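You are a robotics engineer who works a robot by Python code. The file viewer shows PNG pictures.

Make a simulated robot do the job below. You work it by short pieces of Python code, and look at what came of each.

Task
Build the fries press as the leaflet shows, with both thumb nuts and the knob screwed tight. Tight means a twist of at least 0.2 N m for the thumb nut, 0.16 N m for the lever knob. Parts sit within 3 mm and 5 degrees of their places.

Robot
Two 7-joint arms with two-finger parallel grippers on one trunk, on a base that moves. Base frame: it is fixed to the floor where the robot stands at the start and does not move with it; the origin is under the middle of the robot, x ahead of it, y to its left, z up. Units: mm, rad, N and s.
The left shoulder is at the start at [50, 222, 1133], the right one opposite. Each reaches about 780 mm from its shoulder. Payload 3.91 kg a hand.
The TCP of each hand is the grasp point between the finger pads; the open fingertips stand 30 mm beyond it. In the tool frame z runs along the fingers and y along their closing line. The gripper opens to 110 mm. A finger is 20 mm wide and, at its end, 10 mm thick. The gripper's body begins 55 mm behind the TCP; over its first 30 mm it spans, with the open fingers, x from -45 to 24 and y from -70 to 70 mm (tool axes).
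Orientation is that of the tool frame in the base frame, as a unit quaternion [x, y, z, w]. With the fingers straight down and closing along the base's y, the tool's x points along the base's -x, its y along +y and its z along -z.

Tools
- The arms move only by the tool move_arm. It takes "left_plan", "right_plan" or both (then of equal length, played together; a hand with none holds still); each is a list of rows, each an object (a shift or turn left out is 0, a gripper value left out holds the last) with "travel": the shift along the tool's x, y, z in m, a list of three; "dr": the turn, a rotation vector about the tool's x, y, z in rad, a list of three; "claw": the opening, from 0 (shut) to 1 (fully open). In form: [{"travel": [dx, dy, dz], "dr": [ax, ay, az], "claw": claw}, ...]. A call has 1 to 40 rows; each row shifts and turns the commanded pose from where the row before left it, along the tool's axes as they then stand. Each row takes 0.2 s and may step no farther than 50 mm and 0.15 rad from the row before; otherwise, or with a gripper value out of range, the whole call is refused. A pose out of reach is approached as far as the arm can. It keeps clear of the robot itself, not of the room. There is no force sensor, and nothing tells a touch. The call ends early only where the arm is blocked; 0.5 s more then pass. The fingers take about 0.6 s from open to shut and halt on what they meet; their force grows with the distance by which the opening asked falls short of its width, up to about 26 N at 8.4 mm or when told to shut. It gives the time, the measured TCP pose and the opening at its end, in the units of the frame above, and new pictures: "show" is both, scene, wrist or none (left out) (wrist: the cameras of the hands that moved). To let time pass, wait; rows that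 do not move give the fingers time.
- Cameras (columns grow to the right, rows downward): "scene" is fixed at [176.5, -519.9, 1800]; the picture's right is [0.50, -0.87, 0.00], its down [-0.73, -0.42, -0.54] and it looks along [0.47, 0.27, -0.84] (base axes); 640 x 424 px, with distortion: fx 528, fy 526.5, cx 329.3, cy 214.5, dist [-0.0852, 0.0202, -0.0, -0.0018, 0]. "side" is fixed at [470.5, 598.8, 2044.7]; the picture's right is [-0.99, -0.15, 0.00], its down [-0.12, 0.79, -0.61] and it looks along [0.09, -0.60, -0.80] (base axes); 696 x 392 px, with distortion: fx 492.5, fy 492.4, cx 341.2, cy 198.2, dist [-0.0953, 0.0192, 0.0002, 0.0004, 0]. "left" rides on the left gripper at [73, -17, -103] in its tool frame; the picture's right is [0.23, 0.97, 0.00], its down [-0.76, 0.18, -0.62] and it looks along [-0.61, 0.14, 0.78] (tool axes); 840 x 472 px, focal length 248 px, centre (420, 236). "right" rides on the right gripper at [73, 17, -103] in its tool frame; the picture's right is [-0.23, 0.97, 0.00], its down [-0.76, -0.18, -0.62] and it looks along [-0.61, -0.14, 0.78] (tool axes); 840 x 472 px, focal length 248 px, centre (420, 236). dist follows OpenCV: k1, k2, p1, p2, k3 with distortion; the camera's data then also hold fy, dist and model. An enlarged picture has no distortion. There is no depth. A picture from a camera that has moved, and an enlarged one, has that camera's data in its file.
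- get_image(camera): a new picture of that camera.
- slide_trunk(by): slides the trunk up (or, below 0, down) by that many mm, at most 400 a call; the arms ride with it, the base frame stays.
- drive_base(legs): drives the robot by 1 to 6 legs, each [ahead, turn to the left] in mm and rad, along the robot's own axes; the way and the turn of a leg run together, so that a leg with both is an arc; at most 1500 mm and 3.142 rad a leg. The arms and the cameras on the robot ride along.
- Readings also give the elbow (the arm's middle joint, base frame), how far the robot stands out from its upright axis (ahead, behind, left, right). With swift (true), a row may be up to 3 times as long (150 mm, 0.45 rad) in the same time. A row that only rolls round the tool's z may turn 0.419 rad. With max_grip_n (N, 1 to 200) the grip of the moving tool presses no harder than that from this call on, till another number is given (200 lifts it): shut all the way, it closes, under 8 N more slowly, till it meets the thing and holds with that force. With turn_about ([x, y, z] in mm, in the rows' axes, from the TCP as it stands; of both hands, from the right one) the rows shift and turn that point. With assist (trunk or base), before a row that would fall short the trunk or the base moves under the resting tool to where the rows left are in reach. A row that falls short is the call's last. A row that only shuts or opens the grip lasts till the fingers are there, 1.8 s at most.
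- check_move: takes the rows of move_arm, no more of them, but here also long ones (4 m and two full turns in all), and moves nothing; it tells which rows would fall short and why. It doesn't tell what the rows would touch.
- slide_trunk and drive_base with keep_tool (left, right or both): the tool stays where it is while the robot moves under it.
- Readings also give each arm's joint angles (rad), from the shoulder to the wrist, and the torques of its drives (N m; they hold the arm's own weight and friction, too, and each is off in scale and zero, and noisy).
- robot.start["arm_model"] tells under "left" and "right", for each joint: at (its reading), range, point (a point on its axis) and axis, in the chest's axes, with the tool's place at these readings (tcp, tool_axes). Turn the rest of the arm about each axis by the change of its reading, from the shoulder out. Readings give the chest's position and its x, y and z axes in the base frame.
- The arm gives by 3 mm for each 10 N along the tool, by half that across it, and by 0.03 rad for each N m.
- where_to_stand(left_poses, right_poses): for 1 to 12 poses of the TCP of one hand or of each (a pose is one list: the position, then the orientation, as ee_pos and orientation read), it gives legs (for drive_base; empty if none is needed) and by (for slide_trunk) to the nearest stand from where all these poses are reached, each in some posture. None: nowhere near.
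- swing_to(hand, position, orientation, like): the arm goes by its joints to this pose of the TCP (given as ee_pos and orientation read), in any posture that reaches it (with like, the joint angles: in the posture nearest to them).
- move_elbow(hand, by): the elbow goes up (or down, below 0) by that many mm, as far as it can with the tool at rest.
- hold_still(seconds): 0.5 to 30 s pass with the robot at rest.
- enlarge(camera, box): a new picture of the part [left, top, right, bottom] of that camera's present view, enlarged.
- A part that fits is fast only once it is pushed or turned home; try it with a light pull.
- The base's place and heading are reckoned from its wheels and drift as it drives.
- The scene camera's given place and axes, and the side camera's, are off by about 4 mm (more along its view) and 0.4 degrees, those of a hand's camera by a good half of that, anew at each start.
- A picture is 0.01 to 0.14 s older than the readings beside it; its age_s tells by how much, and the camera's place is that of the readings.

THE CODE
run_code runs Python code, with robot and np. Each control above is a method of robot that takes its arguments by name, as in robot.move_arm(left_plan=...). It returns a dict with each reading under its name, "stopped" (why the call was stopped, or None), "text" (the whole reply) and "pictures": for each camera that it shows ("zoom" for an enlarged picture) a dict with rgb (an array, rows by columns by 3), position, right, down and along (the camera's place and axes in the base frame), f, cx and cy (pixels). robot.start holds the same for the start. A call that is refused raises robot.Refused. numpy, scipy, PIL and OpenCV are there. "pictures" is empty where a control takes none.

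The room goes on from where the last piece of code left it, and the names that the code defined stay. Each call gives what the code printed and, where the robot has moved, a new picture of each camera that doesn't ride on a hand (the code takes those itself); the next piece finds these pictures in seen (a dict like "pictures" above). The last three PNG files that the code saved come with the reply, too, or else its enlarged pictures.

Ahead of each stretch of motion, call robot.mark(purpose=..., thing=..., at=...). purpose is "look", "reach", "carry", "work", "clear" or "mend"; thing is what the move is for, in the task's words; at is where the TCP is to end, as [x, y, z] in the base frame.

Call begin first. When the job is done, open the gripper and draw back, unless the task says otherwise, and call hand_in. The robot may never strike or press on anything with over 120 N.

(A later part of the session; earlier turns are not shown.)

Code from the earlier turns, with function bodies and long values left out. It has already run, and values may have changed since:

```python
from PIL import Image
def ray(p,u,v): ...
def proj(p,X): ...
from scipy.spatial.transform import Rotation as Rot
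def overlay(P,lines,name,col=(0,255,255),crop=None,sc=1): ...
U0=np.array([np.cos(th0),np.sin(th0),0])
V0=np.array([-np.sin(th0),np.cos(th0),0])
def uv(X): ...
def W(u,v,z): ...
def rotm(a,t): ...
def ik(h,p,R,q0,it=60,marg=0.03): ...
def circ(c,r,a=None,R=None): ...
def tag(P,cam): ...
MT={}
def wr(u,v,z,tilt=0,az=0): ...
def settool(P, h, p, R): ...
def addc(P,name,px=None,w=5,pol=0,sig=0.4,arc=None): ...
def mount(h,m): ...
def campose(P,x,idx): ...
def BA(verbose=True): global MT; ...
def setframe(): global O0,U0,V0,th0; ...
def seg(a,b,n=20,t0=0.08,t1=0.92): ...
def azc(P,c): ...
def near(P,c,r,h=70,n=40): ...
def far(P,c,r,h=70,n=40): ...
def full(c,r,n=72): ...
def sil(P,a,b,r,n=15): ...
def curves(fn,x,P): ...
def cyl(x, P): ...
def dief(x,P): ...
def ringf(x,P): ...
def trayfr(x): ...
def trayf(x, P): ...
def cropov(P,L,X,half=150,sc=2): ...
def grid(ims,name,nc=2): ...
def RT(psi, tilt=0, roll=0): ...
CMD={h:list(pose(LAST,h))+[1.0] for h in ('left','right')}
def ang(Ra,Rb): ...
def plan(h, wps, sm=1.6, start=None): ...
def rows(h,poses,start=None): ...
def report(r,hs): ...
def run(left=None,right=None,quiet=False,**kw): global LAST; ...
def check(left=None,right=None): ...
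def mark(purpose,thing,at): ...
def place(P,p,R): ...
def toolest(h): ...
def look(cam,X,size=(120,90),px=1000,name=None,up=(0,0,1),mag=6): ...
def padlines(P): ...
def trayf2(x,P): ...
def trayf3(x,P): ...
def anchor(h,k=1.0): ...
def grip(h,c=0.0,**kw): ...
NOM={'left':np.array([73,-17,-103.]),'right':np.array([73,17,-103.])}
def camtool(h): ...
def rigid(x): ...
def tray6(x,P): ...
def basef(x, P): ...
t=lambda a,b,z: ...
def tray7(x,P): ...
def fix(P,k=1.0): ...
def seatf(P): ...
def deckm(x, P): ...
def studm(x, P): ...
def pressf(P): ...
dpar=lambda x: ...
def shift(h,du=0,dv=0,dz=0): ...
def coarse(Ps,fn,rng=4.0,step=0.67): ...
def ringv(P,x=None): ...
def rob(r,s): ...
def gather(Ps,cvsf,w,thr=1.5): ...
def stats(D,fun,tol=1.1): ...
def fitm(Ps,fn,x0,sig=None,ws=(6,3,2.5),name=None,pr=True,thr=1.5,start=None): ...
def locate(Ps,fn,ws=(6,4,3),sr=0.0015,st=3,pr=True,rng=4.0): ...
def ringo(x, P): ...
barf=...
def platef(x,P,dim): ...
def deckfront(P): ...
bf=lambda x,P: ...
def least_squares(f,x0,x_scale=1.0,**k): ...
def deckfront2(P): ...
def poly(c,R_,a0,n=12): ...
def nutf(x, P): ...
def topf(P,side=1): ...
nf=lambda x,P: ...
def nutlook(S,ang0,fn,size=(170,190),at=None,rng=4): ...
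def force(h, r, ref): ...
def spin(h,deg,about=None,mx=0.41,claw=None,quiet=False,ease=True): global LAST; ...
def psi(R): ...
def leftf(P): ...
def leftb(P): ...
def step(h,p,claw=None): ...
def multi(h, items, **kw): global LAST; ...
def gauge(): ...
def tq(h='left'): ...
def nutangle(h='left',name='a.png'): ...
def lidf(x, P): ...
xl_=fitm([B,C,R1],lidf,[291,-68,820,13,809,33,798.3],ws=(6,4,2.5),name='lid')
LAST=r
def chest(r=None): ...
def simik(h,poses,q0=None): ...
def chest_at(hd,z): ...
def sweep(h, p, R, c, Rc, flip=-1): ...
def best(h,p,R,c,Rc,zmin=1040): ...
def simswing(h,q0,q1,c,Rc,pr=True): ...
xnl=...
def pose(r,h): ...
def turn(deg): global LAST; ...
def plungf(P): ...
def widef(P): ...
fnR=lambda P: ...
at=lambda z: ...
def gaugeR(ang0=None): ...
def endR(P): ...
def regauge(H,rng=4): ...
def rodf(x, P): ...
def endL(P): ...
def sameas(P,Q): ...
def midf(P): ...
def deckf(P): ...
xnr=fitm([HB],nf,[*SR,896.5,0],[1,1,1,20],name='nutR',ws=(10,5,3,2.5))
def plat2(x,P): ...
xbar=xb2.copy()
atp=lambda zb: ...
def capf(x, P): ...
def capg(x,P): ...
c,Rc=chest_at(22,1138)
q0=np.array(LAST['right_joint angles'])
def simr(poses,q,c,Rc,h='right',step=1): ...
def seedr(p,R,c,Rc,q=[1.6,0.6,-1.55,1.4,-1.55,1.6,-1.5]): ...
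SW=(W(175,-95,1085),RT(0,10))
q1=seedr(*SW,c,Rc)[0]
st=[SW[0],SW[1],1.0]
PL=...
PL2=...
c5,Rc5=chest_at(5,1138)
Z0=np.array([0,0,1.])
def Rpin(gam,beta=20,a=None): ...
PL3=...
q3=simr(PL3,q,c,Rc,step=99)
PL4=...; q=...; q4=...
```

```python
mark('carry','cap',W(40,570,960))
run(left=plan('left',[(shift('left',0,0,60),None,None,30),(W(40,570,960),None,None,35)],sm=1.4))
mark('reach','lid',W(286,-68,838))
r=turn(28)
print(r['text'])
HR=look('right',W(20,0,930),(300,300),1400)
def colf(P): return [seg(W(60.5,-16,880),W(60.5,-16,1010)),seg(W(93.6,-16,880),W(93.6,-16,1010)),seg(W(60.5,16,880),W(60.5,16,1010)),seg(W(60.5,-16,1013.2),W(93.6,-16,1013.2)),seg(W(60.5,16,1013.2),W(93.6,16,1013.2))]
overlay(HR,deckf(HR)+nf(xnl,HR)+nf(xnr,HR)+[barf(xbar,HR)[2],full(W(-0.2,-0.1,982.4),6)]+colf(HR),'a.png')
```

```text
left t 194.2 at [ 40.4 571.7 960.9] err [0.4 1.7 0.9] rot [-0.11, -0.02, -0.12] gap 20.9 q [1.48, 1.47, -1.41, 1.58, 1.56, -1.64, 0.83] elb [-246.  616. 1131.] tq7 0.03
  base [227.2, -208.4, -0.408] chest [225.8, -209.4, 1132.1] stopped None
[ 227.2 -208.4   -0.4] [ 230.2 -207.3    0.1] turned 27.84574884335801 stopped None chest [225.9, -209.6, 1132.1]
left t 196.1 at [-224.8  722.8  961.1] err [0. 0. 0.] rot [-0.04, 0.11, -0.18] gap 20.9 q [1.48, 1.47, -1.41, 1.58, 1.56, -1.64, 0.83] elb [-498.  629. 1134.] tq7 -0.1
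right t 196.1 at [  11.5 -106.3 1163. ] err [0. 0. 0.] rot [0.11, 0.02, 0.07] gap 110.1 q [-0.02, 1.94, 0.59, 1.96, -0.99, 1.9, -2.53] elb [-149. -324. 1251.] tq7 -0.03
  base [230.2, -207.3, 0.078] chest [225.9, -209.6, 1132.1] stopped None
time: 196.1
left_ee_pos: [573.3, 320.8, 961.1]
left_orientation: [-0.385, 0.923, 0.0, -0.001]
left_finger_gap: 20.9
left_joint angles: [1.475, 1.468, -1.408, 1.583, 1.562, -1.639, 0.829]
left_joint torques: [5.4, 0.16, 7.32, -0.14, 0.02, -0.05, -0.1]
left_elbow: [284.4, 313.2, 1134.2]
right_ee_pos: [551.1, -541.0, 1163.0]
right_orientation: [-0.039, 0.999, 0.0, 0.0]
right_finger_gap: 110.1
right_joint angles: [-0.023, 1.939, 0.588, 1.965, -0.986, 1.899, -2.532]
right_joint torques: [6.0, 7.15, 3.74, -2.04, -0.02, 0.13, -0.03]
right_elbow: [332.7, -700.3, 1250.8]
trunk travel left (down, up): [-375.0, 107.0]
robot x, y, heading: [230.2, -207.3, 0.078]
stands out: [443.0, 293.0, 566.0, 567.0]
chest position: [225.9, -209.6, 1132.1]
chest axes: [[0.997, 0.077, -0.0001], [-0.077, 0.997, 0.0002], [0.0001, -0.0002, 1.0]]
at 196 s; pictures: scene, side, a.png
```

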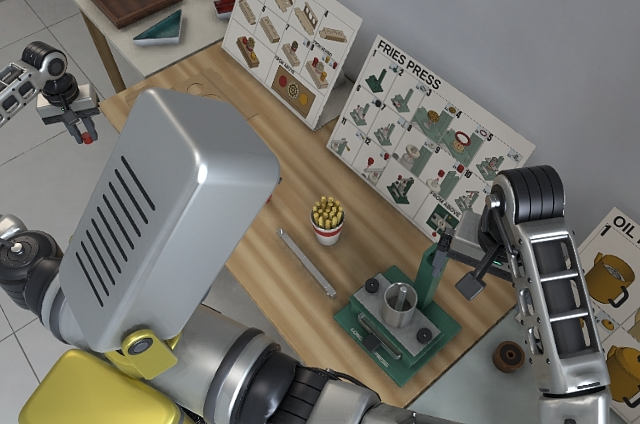

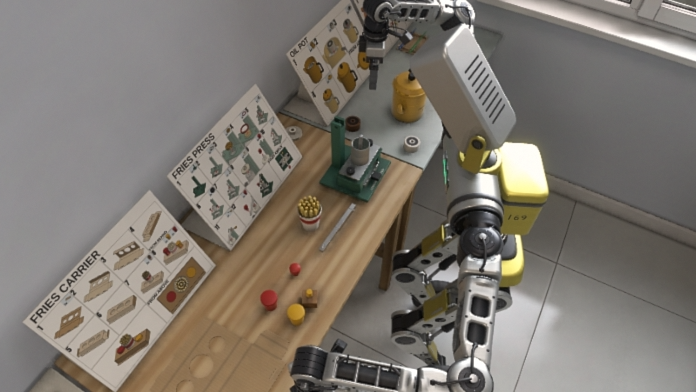

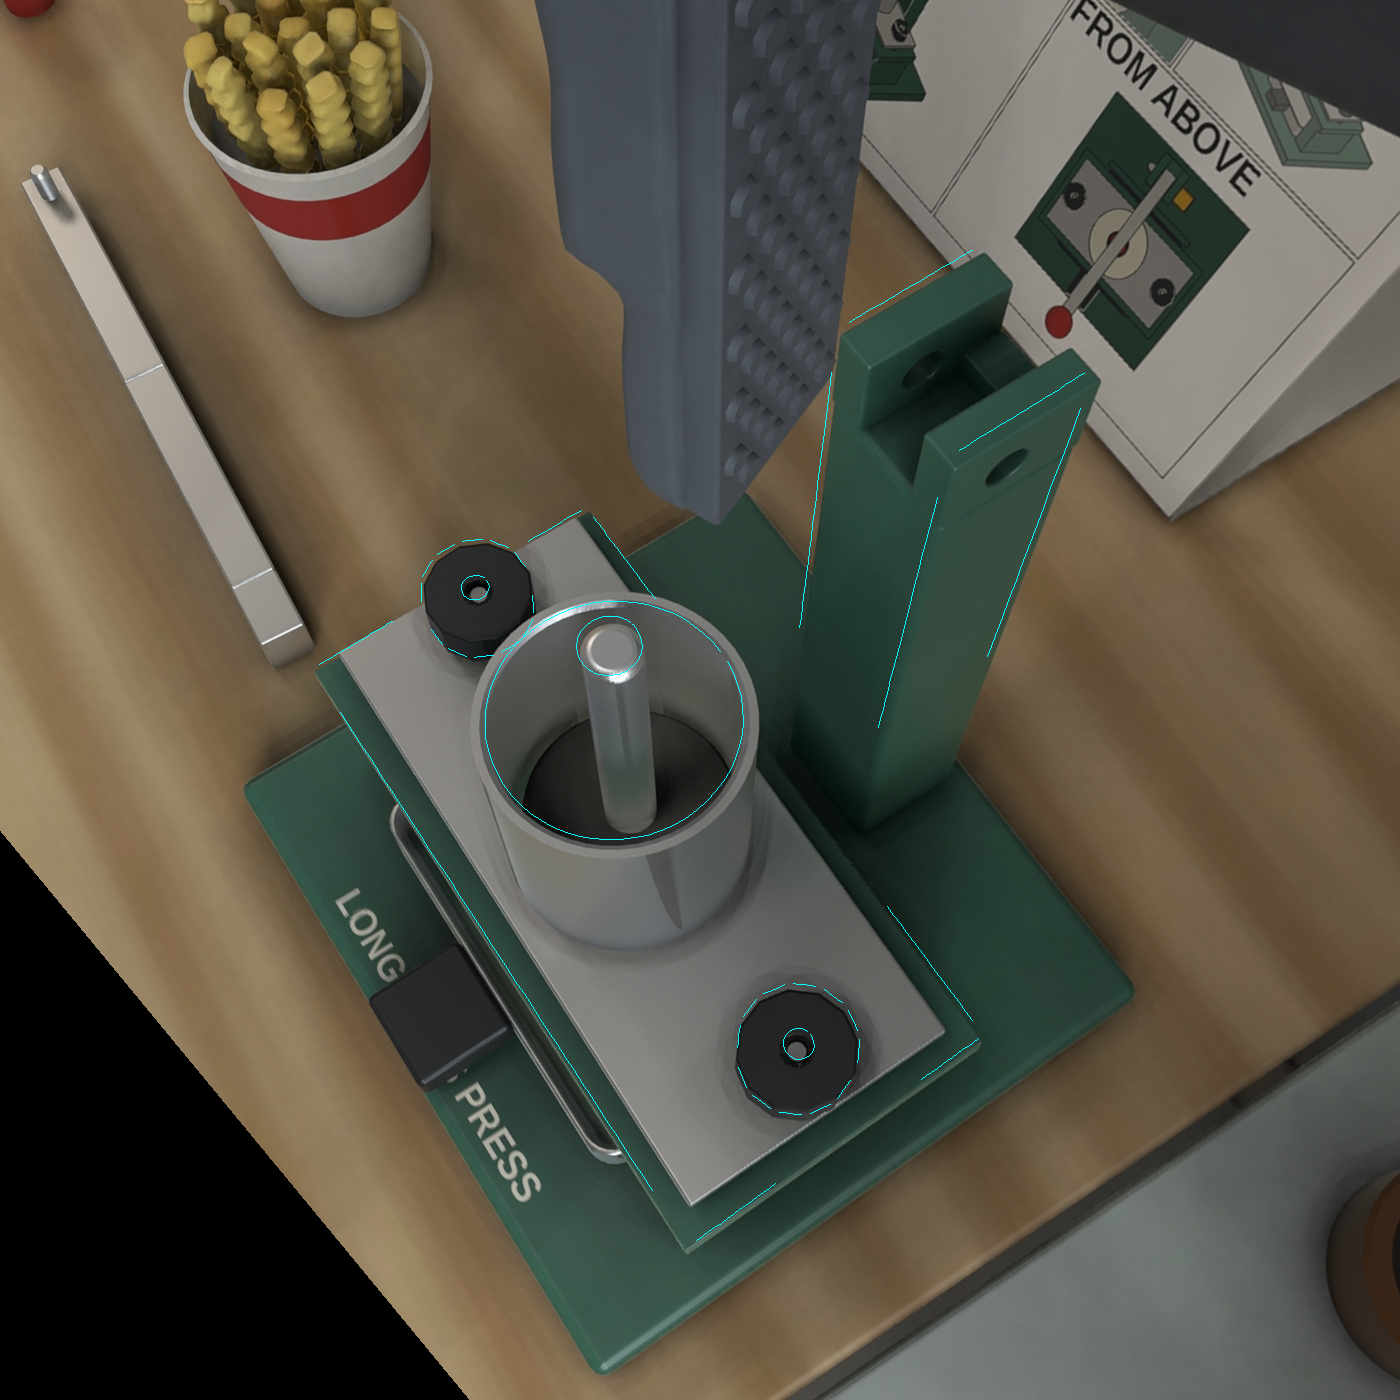

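```python
def worldf(P): return deckf(P)+nf(xnl,P)+nf(xnr,P)+[barf(xbar,P)[2]]+plat2(xbar,P)[:3]
p,R=locate(HR,worldf,sr=0.004)
HK=look('right',W(77,0,1000),(70,70),1200); sameas(HK,HR)
overlay(HK,colf(HK),'a.png')
SK=look('scene',W(77,0,1000),(90,90),900); DK=look('side',W(77,0,1000),(90,90),900)
overlay(SK,colf(SK),'_1.png'); overlay(DK,colf(DK),'_2.png')
grid([np.array(Image.open('_1.png')),np.array(Image.open('_2.png'))],'b.png')
import os; os.remove('_1.png'); os.remove('_2.png')
p_,R_=pose(LAST,'right'); HF=look('right',p_+R_@np.array([0,0,10]),(190,110),1500); overlay(HF,padlines(HF),'c.png')
print(MT['right'][0],MT['left'][0],NOM)
```

```text
true [  12.3 -105.3 1161.9] -read [ 0.8  1.  -1.1] -cam [ 0.7  1.  -0.6] -cmd [ 0.8  1.  -1.1] rot [0.05, -0.2, 0.39] 39/40 4/14 14/14 2/12 12/12 9/14 14/14 17/24 5/5 5/5 5/5 4/5 3/5 3/5 5/5 4/5 2/5 2/5 4/5 5/5 13/24 5/5 0/5 0/5 5/5 5/5 5/5 0/5 0/5 4/5 3/5 5/5 5/5 51/60 40/40 12/12 12/12
[  71.5   16.2 -102.4] [  75.   -18.  -103.5] {'left': array([  73.,  -17., -103.]), 'right': array([  73.,   17., -103.])}
at 196 s; pictures: a.png, b.png, c.png
```

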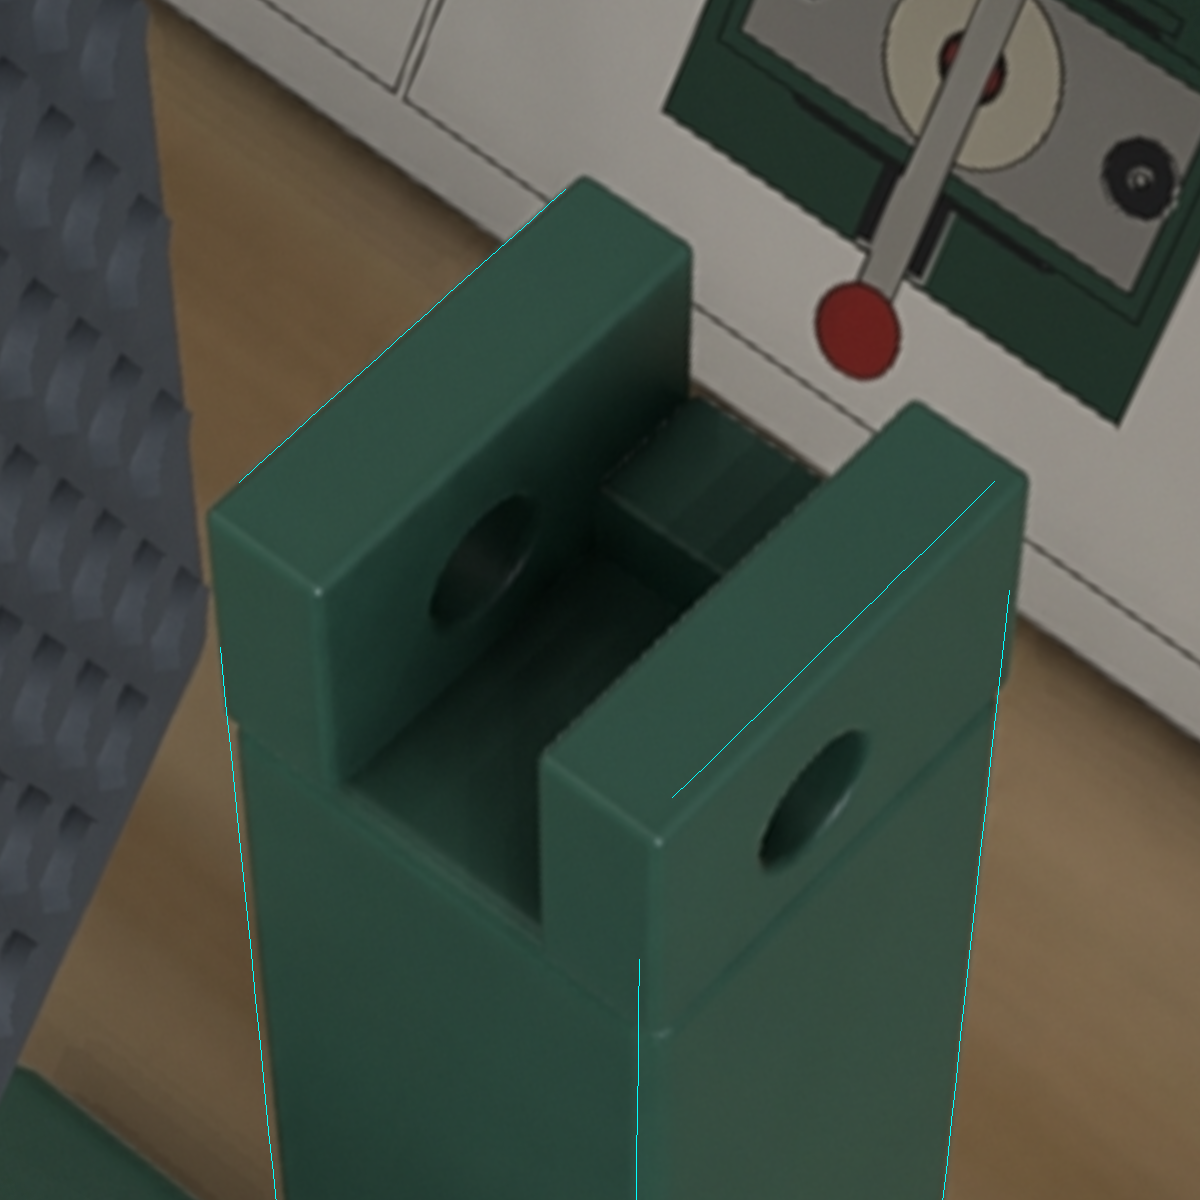

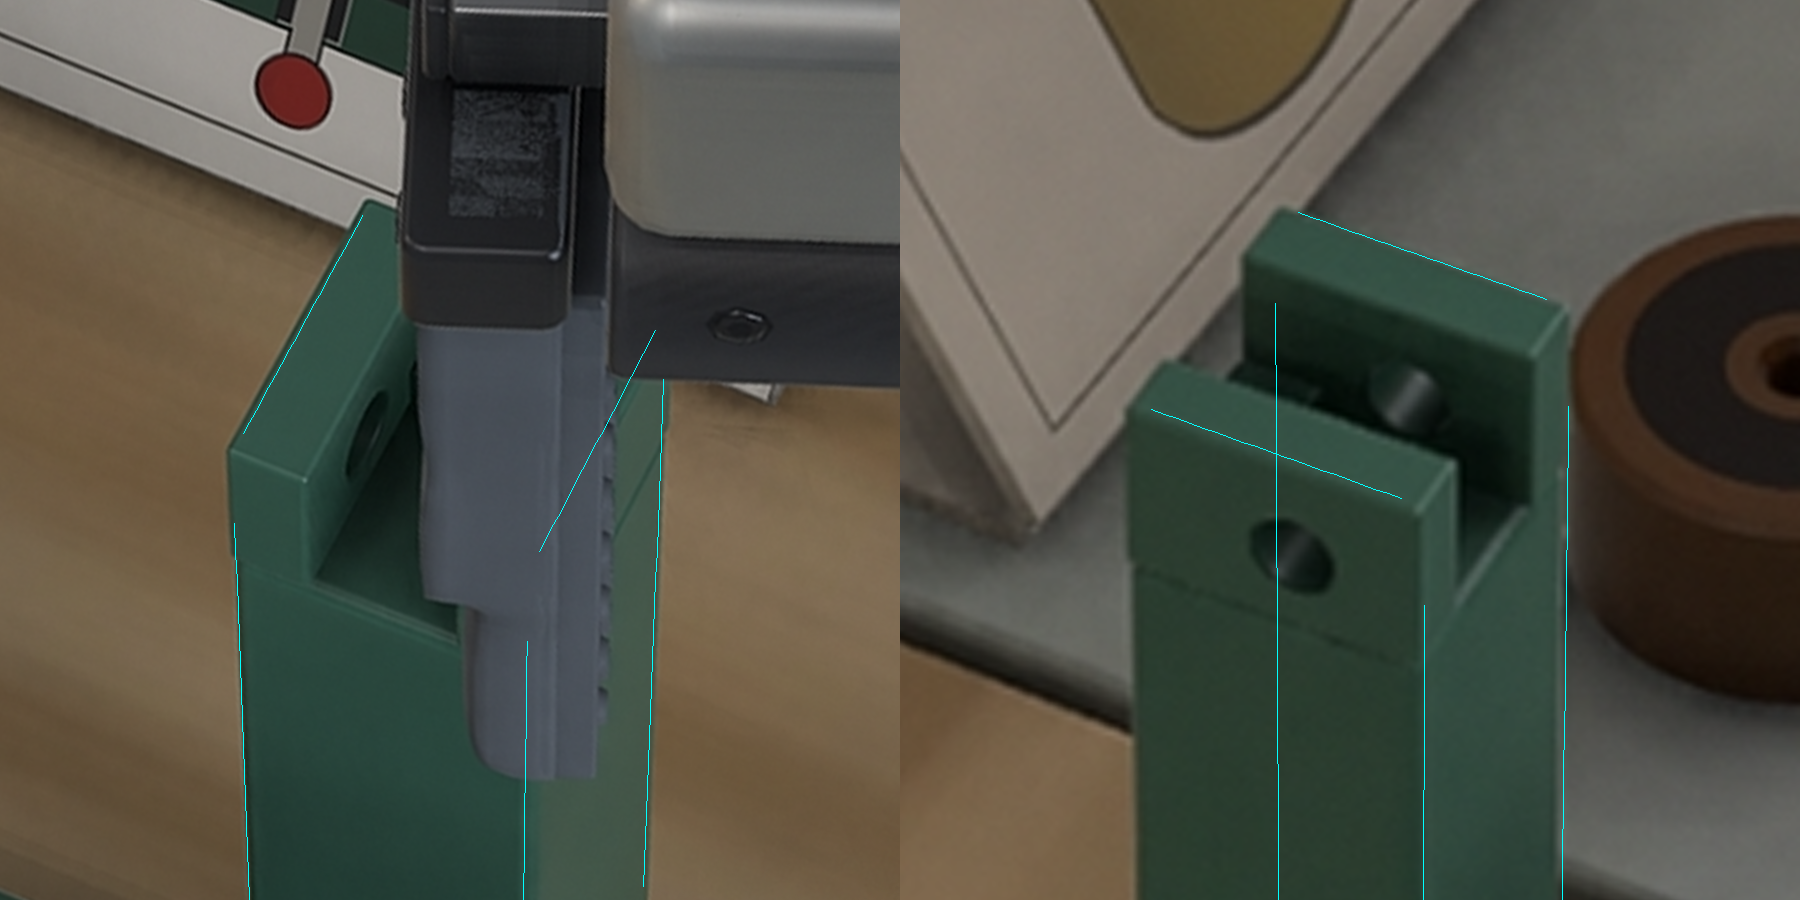

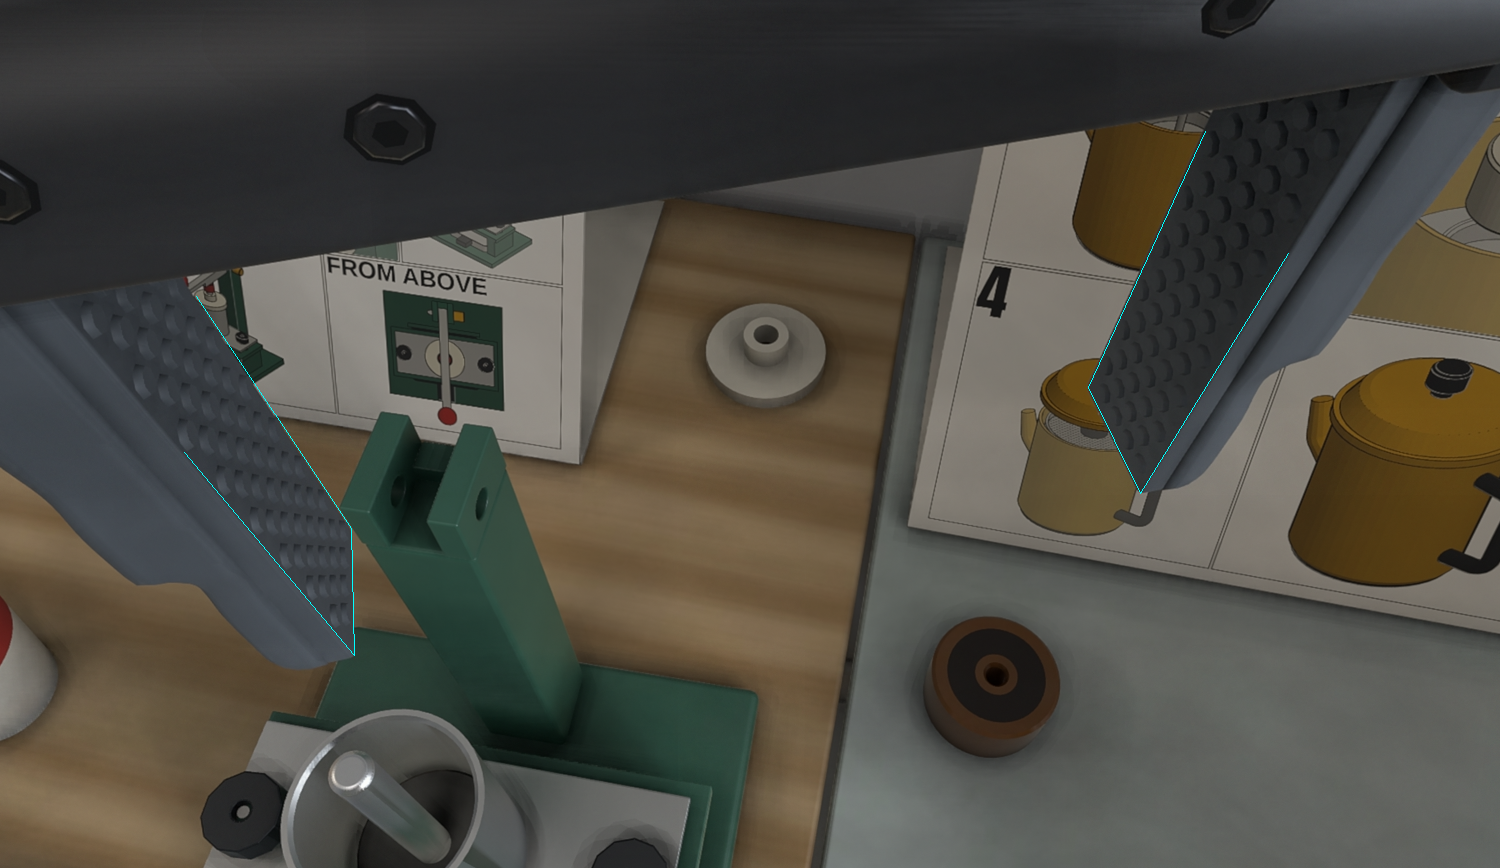

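```python
def colpts(x):
    u0,u1,vc,a,b,zt,uh,zh,zf=x
    return dict(fRo=(u0,vc-a,zt),fRi=(u0,vc-b,zt),bRo=(u1,vc-a,zt),bRi=(u1,vc-b,zt),fLo=(u0,vc+a,zt),fLi=(u0,vc+b,zt),bLo=(u1,vc+a,zt),bLi=(u1,vc+b,zt),hRo=(uh,vc-a,zh),hRi=(uh,vc-b,zh),hLo=(uh,vc+a,zh),hLi=(uh,vc+b,zh),flL=(u0,vc+b,zf),flR=(u0,vc-b,zf))
OB=[(HK,dict(fRo=(658,840),fRi=(543,760),bRo=(1029,479),bRi=(915,400),fLi=(319,592),fLo=(208,513),bLo=(585,175),bLi=(693,250),hRo=(815,801),hLi=(484,561),flL=(335,787)),1.0),
    (DK,dict(fLo=(518,510),bLo=(229,412),fLi=(556,463),bLi=(265,361),fRi=(632,357),fRo=(668,308),bRi=(342,258),bRo=(382,208),hLo=(392,556),hRi=(508,399),flR=(628,505)),1.0),
    (SK,dict(fLo=(228,452),fLi=(306,478),bLo=(368,199),hLi=(367,436),flL=(310,579)),1.0)]
def f(x):
    pts=colpts(x[:9]); r=[]
    for i,(P,o,w) in enumerate(OB):
        for k,q in o.items(): r+=list((proj(P,W(*pts[k])[None]+x[9+3*i:12+3*i])[0]-q)/2*w)
    return np.r_[r,x[9:]/0.5]
s=least_squares(f,np.r_[60.5,93.6,0,16,7,1013.2,77,1000,990,np.zeros(9)]); xcol=s.x[:9]
print(np.round(xcol,2).tolist(),np.round(s.x[9:],2).tolist(),np.abs(s.fun).max())
RV=np.array([U0,Z0,-V0]).T
def holef(x,P,v): return [circ(W(x[0],v,x[1]),x[2],np.linspace(0,2*np.pi,40,endpoint=False),RV)]
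xh1=fitm([HK],lambda x,P: [c_+s.x[9:12] for c_ in holef(x,P,xcol[2]-xcol[3])+holef(x,P,xcol[2]+xcol[4])],[xcol[6],xcol[7],4.7],[1,1,1],name='hole right cam')
xh2=fitm([DK],lambda x,P: [c_+s.x[12:15] for c_ in holef(x,P,xcol[2]+xcol[3])+holef(x,P,xcol[2]-xcol[4])],[xcol[6],xcol[7],4.7],[1,1,1],name='hole side cam')
for nm,px in (('stop top front',(605,492)),('stop top back',(695,398)),('stop foot',(597,548))):
    d=ray(HK,*px); o=HK['position']-s.x[9:12]; t=(xcol[2]+xcol[4]-(o-W(0,0,0))@V0)/(d@V0); print(nm,uv(o+t*d))
```

```text
[61.2, 93.29, -0.13, 16.62, 8.33, 1012.24, 74.85, 1000.38, 992.17] [-0.17, -0.04, -0.17, -0.01, -0.05, 0.07, 0.18, 0.09, 0.1] 2.0061275575575905
hole right cam [74.8, 1000.35, 4.79] 33/40 19/40
hole side cam [75.1, 1000.32, 4.78] 39/40 2/40
stop top front [ 85.6   8.2 996.2]
stop top back [ 93.9   8.2 997.2]
stop foot [ 84.8   8.2 991.1]
at 196 s; pictures: none, as the robot has not moved
```

```python
HOLE=np.array([74.9,1000.35])
c,Rc=chest(); q0=np.array(LAST['right_joint angles']); q1=seedr(*SW,c,Rc)[0]; print(np.round(q1,2),simswing('right',q0,q1,c,Rc,False))
mark('reach','lid',W(286,-68,838))
r=robot.swing_to(hand='right',position=[float(v) for v in SW[0]],orientation=[float(v) for v in Rot.from_matrix(SW[1]).as_quat()],like=[float(v) for v in q1]); LAST=r
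CMD['right']=[SW[0].copy(),SW[1].copy(),1.0]; report(r,['right']); print(r['text'][:300])
H=look('right',W(270,-68,830),(300,260),1400)
overlay(H,lidf(xl_,H)+[seg(W(206,13,802),W(355,13,1064),20,0,1),seg(W(198,-157,804),W(347,-157,1064),20,0,1)],'a.png'); HL0=H
```

```text
code8:27: RuntimeWarning: divide by zero encountered in scalar divide
  dq*=min(1,0.3/np.abs(dq).max())
[ 1.9  1.2 -1.5  1.6 -1.6  1.8 -2.4] (np.float64(74.02694190208061), np.float64(1065.0846080231056))
right t 200.0 at [ 174.2  -95.7 1085.2] err [-0.8 -0.7  0.2] rot [0.36, -0.15, -0.13] gap 110.1 q [1.7, 1.2, -1.31, 1.62, -1.63, 1.82, -2.35] elb [ -54. -282. 1165.] tq7 -0.08
  base [230.2, -207.3, 0.078] chest [224.6, -209.9, 1143.3] stopped None
time: 200.0
left_ee_pos: [573.1, 321.1, 961.3]
left_orientation: [-0.385, 0.923, 0.0, 0.0]
left_finger_gap: 20.9
left_joint angles: [1.107, 1.456, -1.031, 1.587, 1.52, -1.648, 0.829]
left_joint torques: [5.38, 3.47, 7.0, 0.5, 0.01, -0.05, -0.03]
left_elbow: [285.8, 312.1, 1130.4]
right_ee_pos: [709.
at 200 s; pictures: scene, side, a.png
```

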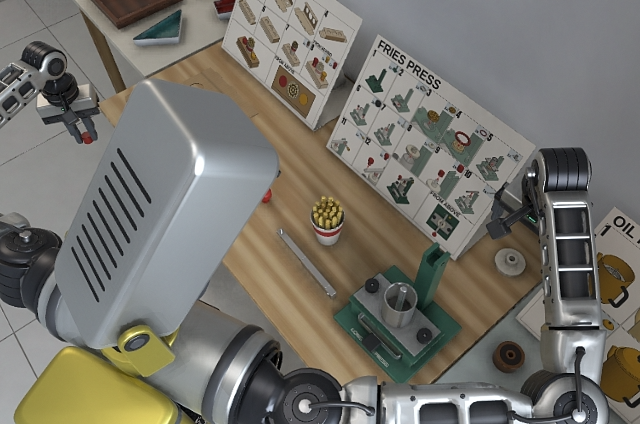

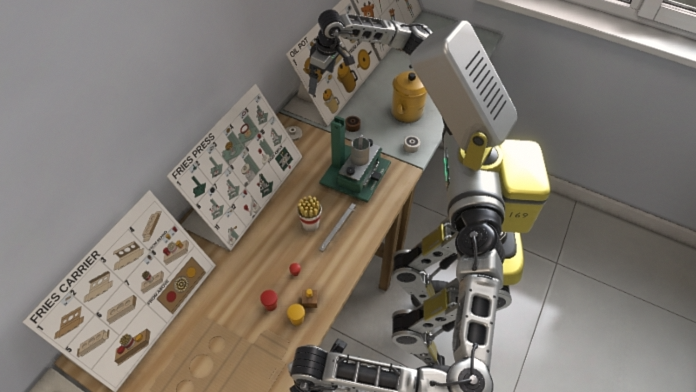

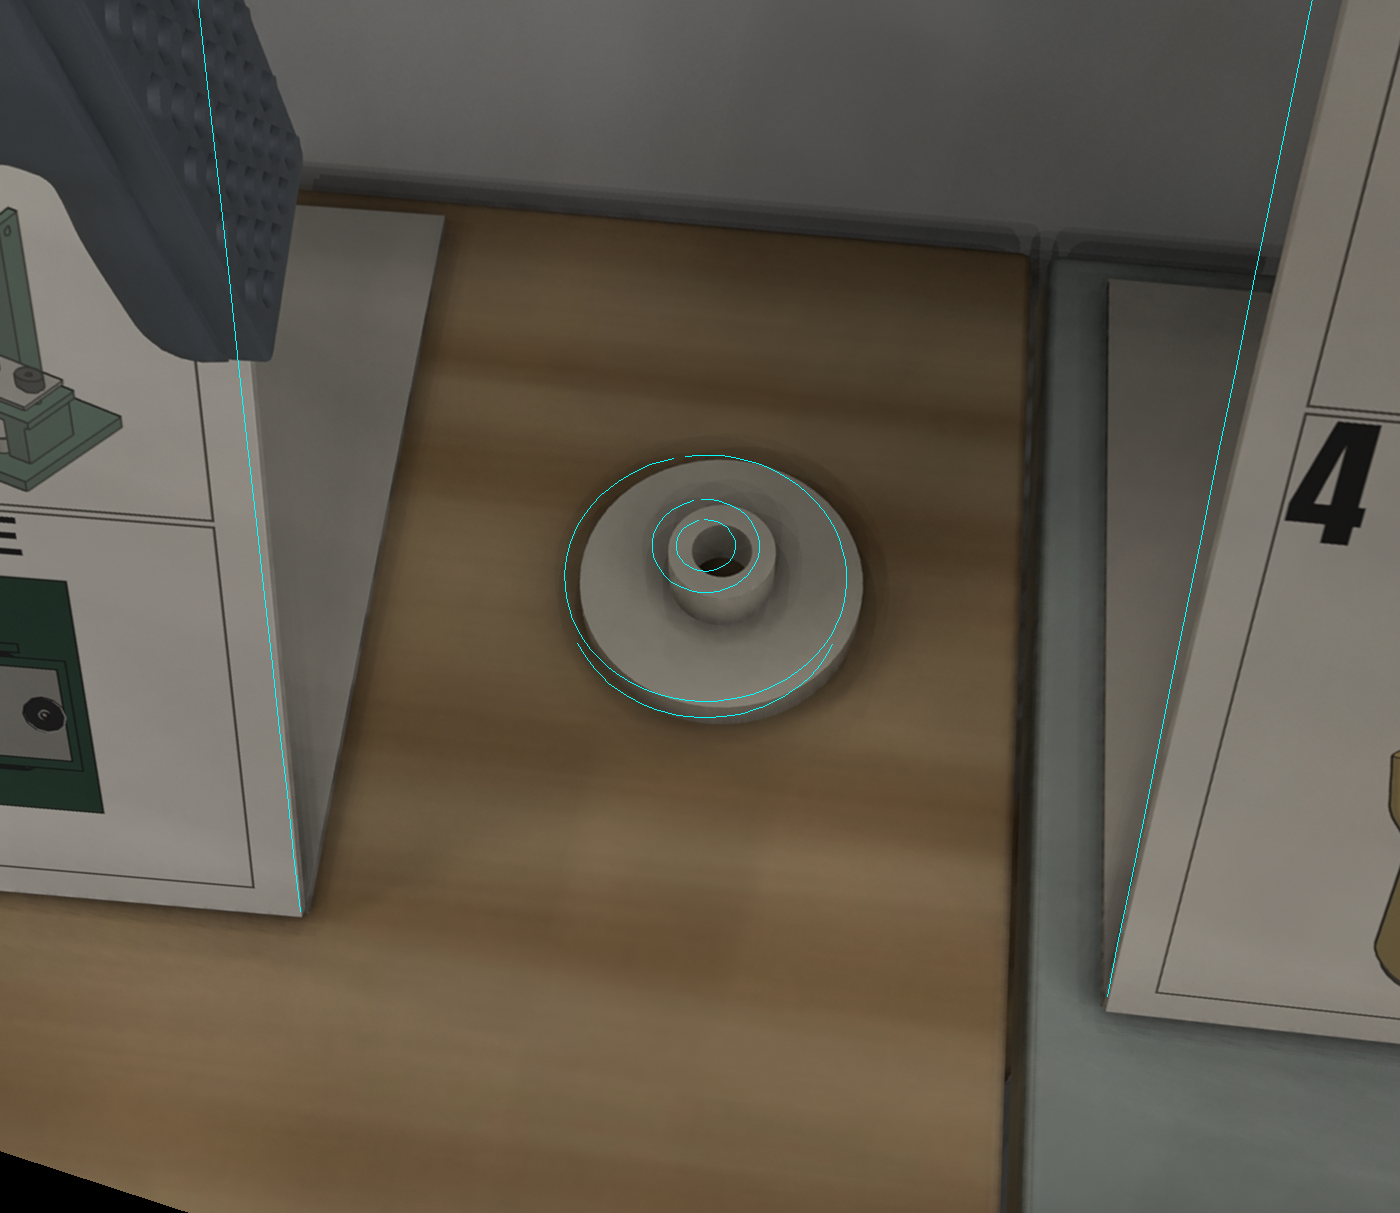

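```python
p,R=locate(HL0,lambda P: lidf(xl_,P),rng=6,st=3); fix(HL0)
RL=RT(0,10); gl=W(xl_[0],xl_[1],815.7)-25*RL[:,2]; print(uv(gl))
PL=plan('right',[(W(250,-70,985),RL,0.55,42),(gl+[0,0,75],RL,0.42,38),(gl+[0,0,30],RL,0.40,22)],sm=1.6)
if check(right=PL):
    run(right=PL)
    H=look('right',W(xl_[0],xl_[1],820),(130,110),1300); HL1=H
    p,R=locate(H,lambda P: lidf(xl_,P),rng=6); overlay(H,lidf(xl_,H)+padlines(H),'a.png')
```

```text
true [ 175.6  -92.2 1084.6] -read [ 1.4  3.5 -0.6] -cam [-0.8  2.4 -2.4] -cmd [ 0.6  2.8 -0.4] rot [0.01, -0.0, 0.01] 30/30 39/40 70/70 23/30
[286.7 -68.  840.3]
9 rows: every row is in reach
right t 202.3 at [286.8 -70.  870.1] err [ 0.1 -2.1 -0.2] rot [-0.28, 0.18, -0.19] gap 44.9 q [1.34, 0.87, -1.42, 1.03, -1.78, 1.32, -2.59] elb [  -5. -200. 1090.] tq7 -0.06
  base [230.2, -207.3, 0.078] chest [225.1, -209.8, 1134.7] stopped None
true [287.7 -67.  870.2] -read [1.  3.1 0.1] -cam [ 0.2  3.9 -0.8] -cmd [ 1.1  1.  -0.1] rot [0.03, -0.0, 0.0] 23/30 37/40 68/70 26/30
at 202 s; pictures: scene, side, a.png
```

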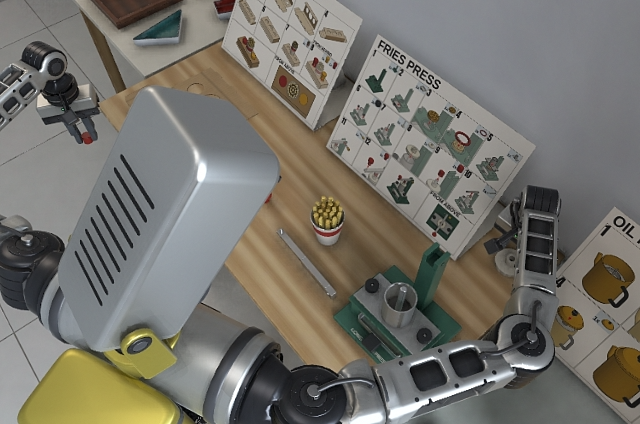

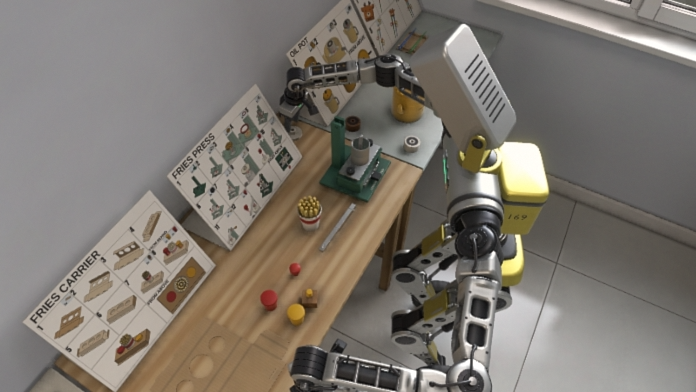

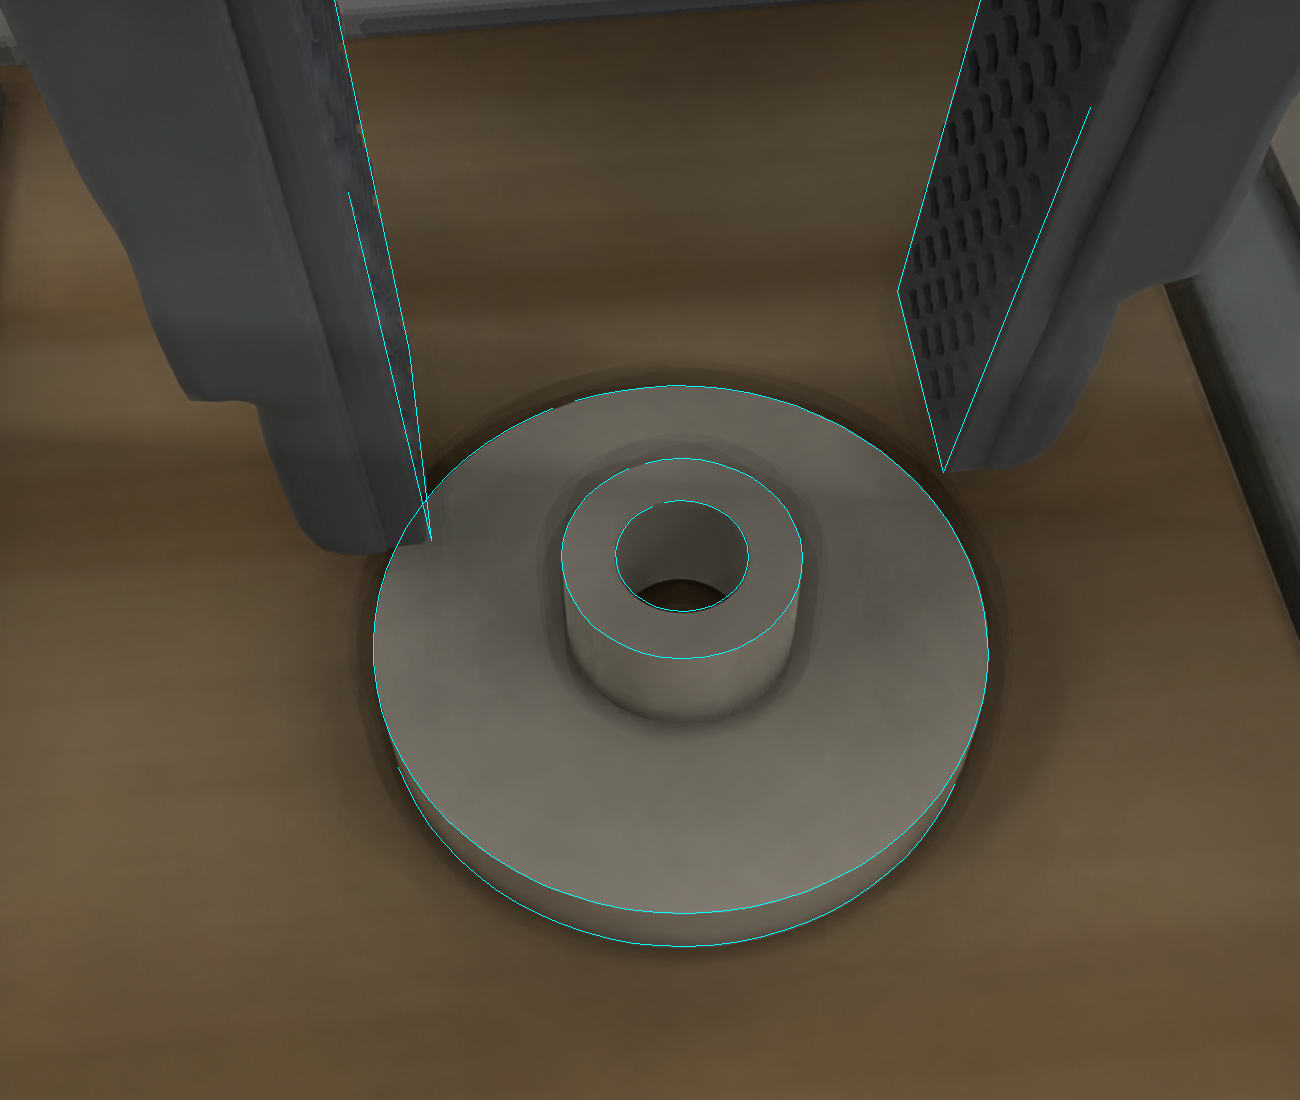

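```python
zb=fitm([HL1],lambda x,P:[far(P,W(xl_[0],xl_[1],x[0]),6.65,35,16)],[802],[10],name='bore bottom',ws=(25,10,4))
fix(HL1)
run(right=plan('right',[(gl+[0,0,14],None,0.36,14),(gl+[0,0,0.5],None,0.33,10)],sm=1.4))
grip('right',0.0)
H=look('right',W(xl_[0],xl_[1],820),(130,110),1300); HL2=H
def lidg(x,P): # u,v,boss top z
    c=lambda dz: W(x[0],x[1],x[2]+dz)
    return [full(c(0),6.65,30),far(P,c(0),12,30,12),near(P,c(-13.05),32.5,100,50),near(P,c(-21.65),32.5,65,30)]
p,R=locate(H,lambda P: lidg(xl_,P),rng=4); LT=R.T@(W(*xl_[:3])-p); print('boss top in tool',LT); overlay(H,lidg(xl_,H)+padlines(H),'a.png')
```

```text
bore bottom [798.51] 6/16
right t 203.6 at [285.7 -71.6 841.5] err [-1.  -3.7  0.7] rot [-0.28, 0.18, -0.19] gap 36.1 q [1.28, 0.85, -1.43, 1.0, -1.78, 1.26, -2.59] elb [  -3. -195. 1077.] tq7 -0.04
  base [230.2, -207.3, 0.078] chest [225.0, -209.8, 1134.7] stopped None
right t 204.1 at [285.7 -71.7 841.2] err [-0.9 -3.8  0.4] rot [-0.17, 0.16, -0.18] gap 22.9 q [1.28, 0.85, -1.43, 1.0, -1.78, 1.26, -2.59] elb [  -3. -195. 1077.] tq7 -0.1
  base [230.2, -207.3, 0.078] chest [225.1, -209.8, 1134.7] stopped None
true [286.5 -67.9 840.7] -read [ 0.7  3.8 -0.5] -cam [ 1.2  4.4 -1. ] -cmd [-0.2  0.1 -0.2] rot [0.0, -0.01, 0.0] 26/30 12/12 48/50 29/30
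boss top in tool [-0.9  0.  21.2]
at 204 s; pictures: scene, side, a.png
```

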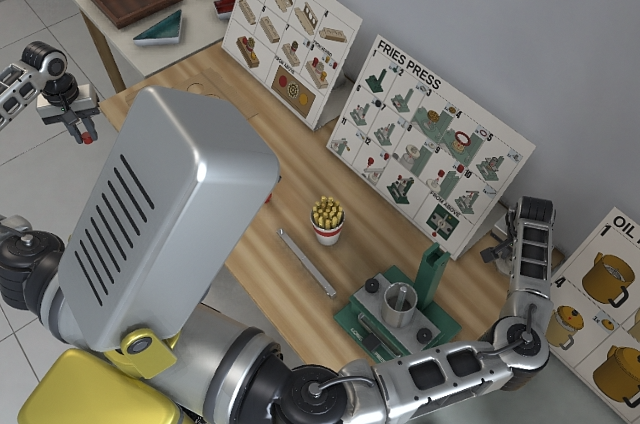

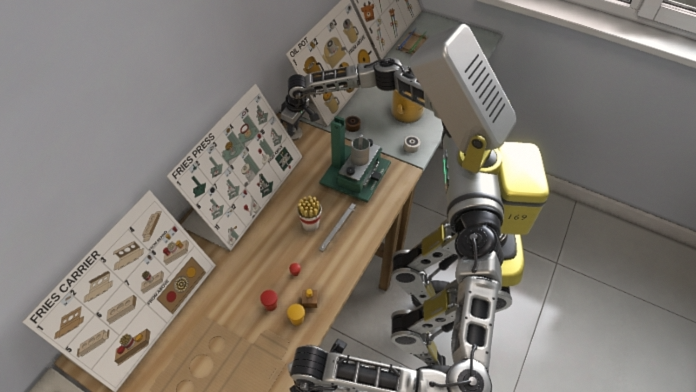

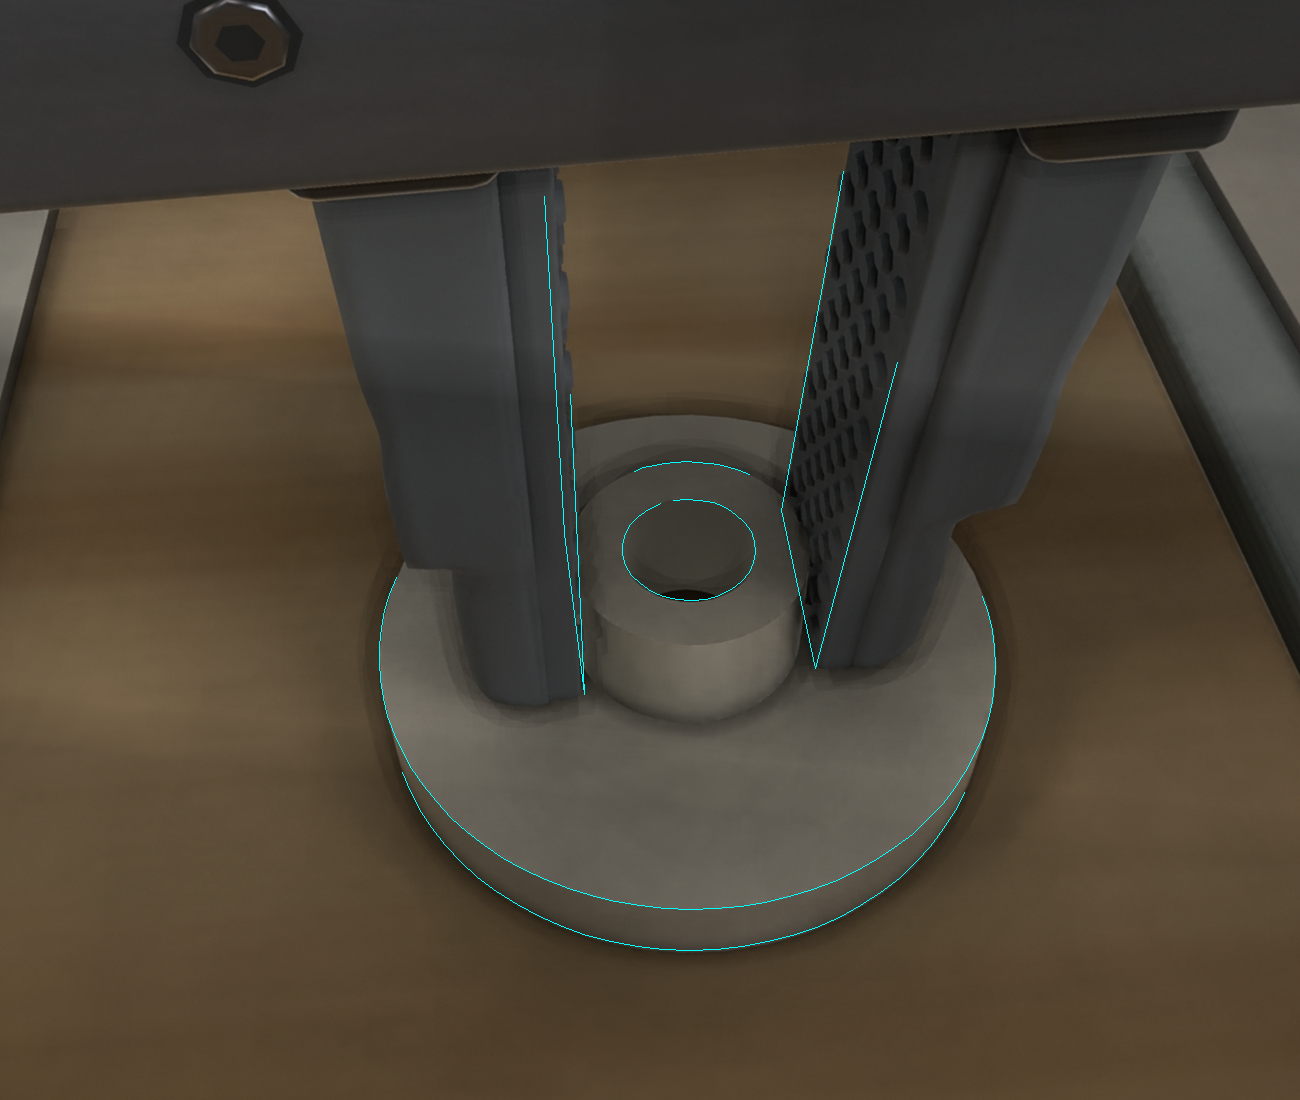

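```python
RD=np.array([-0.2,-0.1]); atl=lambda zb: W(RD[0],RD[1],zb+21.65)-RL@LT
mark('carry','lid',atl(950))
PL=plan('right',[(shift('right',-3,0,50),None,None,22),(W(245,-72,965),None,None,42),(W(90,-92,1040),None,None,45),(W(15,-45,1046),None,None,40),(atl(998),None,None,28),(atl(991),None,None,10)],sm=1.6)
c,Rc=chest(); simr(PL,np.array(LAST['right_joint angles']),c,Rc)
if check(right=PL):
    run(right=PL); FREE=LAST
    H=look('right',W(0,0,945),(230,200),1500); HL3=H; p,R=pose(LAST,'right')
    overlay(H,worldf(H)+lidg(uv(p+R@LT),H),'a.png')
```

```text
[286. -68. 848.] [1.3, 0.85, -1.43, 1.01, -1.78, 1.27, -2.59] 0.1 0.0 elb [  -2. -195. 1080.] wr [ 253.  -68. 1035.]
[285. -68. 866.] [1.33, 0.87, -1.42, 1.04, -1.78, 1.31, -2.58] 0.0 0.0 elb [  -2. -200. 1088.] wr [ 252.  -68. 1053.]
[282. -68. 889.] [1.37, 0.9, -1.41, 1.09, -1.78, 1.36, -2.56] 0.0 0.0 elb [  -4. -206. 1097.] wr [ 249.  -68. 1076.]
[269. -70. 920.] [1.41, 0.95, -1.4, 1.2, -1.77, 1.43, -2.51] 0.0 0.0 elb [ -10. -221. 1108.] wr [ 236.  -70. 1107.]
[248. -72. 954.] [1.46, 1.02, -1.39, 1.34, -1.76, 1.51, -2.46] 0.0 0.0 elb [ -20. -238. 1120.] wr [ 215.  -72. 1141.]
[217. -76. 979.] [1.5, 1.11, -1.37, 1.51, -1.73, 1.58, -2.38] 0.0 0.0 elb [ -35. -260. 1128.] wr [ 184.  -76. 1166.]
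[178. -81. 997.] [1.52, 1.21, -1.35, 1.69, -1.7, 1.63, -2.3] 0.0 0.0 elb [ -55. -282. 1133.] wr [ 146.  -81. 1184.]
[ 140.  -86. 1016.] [1.55, 1.3, -1.32, 1.86, -1.65, 1.69, -2.22] 0.0 0.0 elb [ -74. -301. 1138.] wr [ 107.  -86. 1203.]
[ 102.  -88. 1033.] [1.58, 1.38, -1.29, 2.0, -1.59, 1.75, -2.15] 0.0 0.0 elb [ -92. -315. 1141.] wr [  69.  -88. 1220.]
[  67.  -78. 1042.] [1.61, 1.4, -1.26, 2.13, -1.54, 1.78, -2.04] 0.0 0.0 elb [ -98. -319. 1143.] wr [  35.  -78. 1229.]
[  35.  -58. 1044.] [1.63, 1.38, -1.25, 2.25, -1.49, 1.8, -1.9] 0.0 0.0 elb [ -93. -316. 1145.] wr [   3.  -58. 1231.]
[  12.  -36. 1044.] [1.64, 1.32, -1.24, 2.32, -1.46, 1.82, -1.76] 0.0 0.0 elb [ -80. -305. 1148.] wr [ -21.  -36. 1232.]
[   1.  -13. 1042.] [1.64, 1.24, -1.25, 2.35, -1.45, 1.82, -1.65] 0.0 0.0 elb [ -61. -289. 1149.] wr [ -32.  -13. 1229.]
[  -4.   -1. 1036.] [1.64, 1.2, -1.26, 2.36, -1.46, 1.81, -1.6] 0.0 0.0 elb [ -52. -279. 1149.] wr [ -37.   -1. 1223.]
[  -5.   -0. 1033.] [1.63, 1.2, -1.26, 2.37, -1.47, 1.8, -1.6] 0.0 0.0 elb [ -52. -279. 1148.] wr [ -38.   -0. 1221.]
15 rows: every row is in reach
right t 207.4 at [  -6.1   -3.3 1032.5] err [-1.3 -3.1 -0.9] rot [-0.17, 0.16, -0.18] gap 22.9 q [1.59, 1.21, -1.23, 2.38, -1.48, 1.81, -1.6] elb [ -54. -280. 1150.] tq7 -0.1
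  base [230.1, -207.3, 0.078] chest [224.6, -210.1, 1138.9] stopped None
at 207 s; pictures: scene, side, a.png
```

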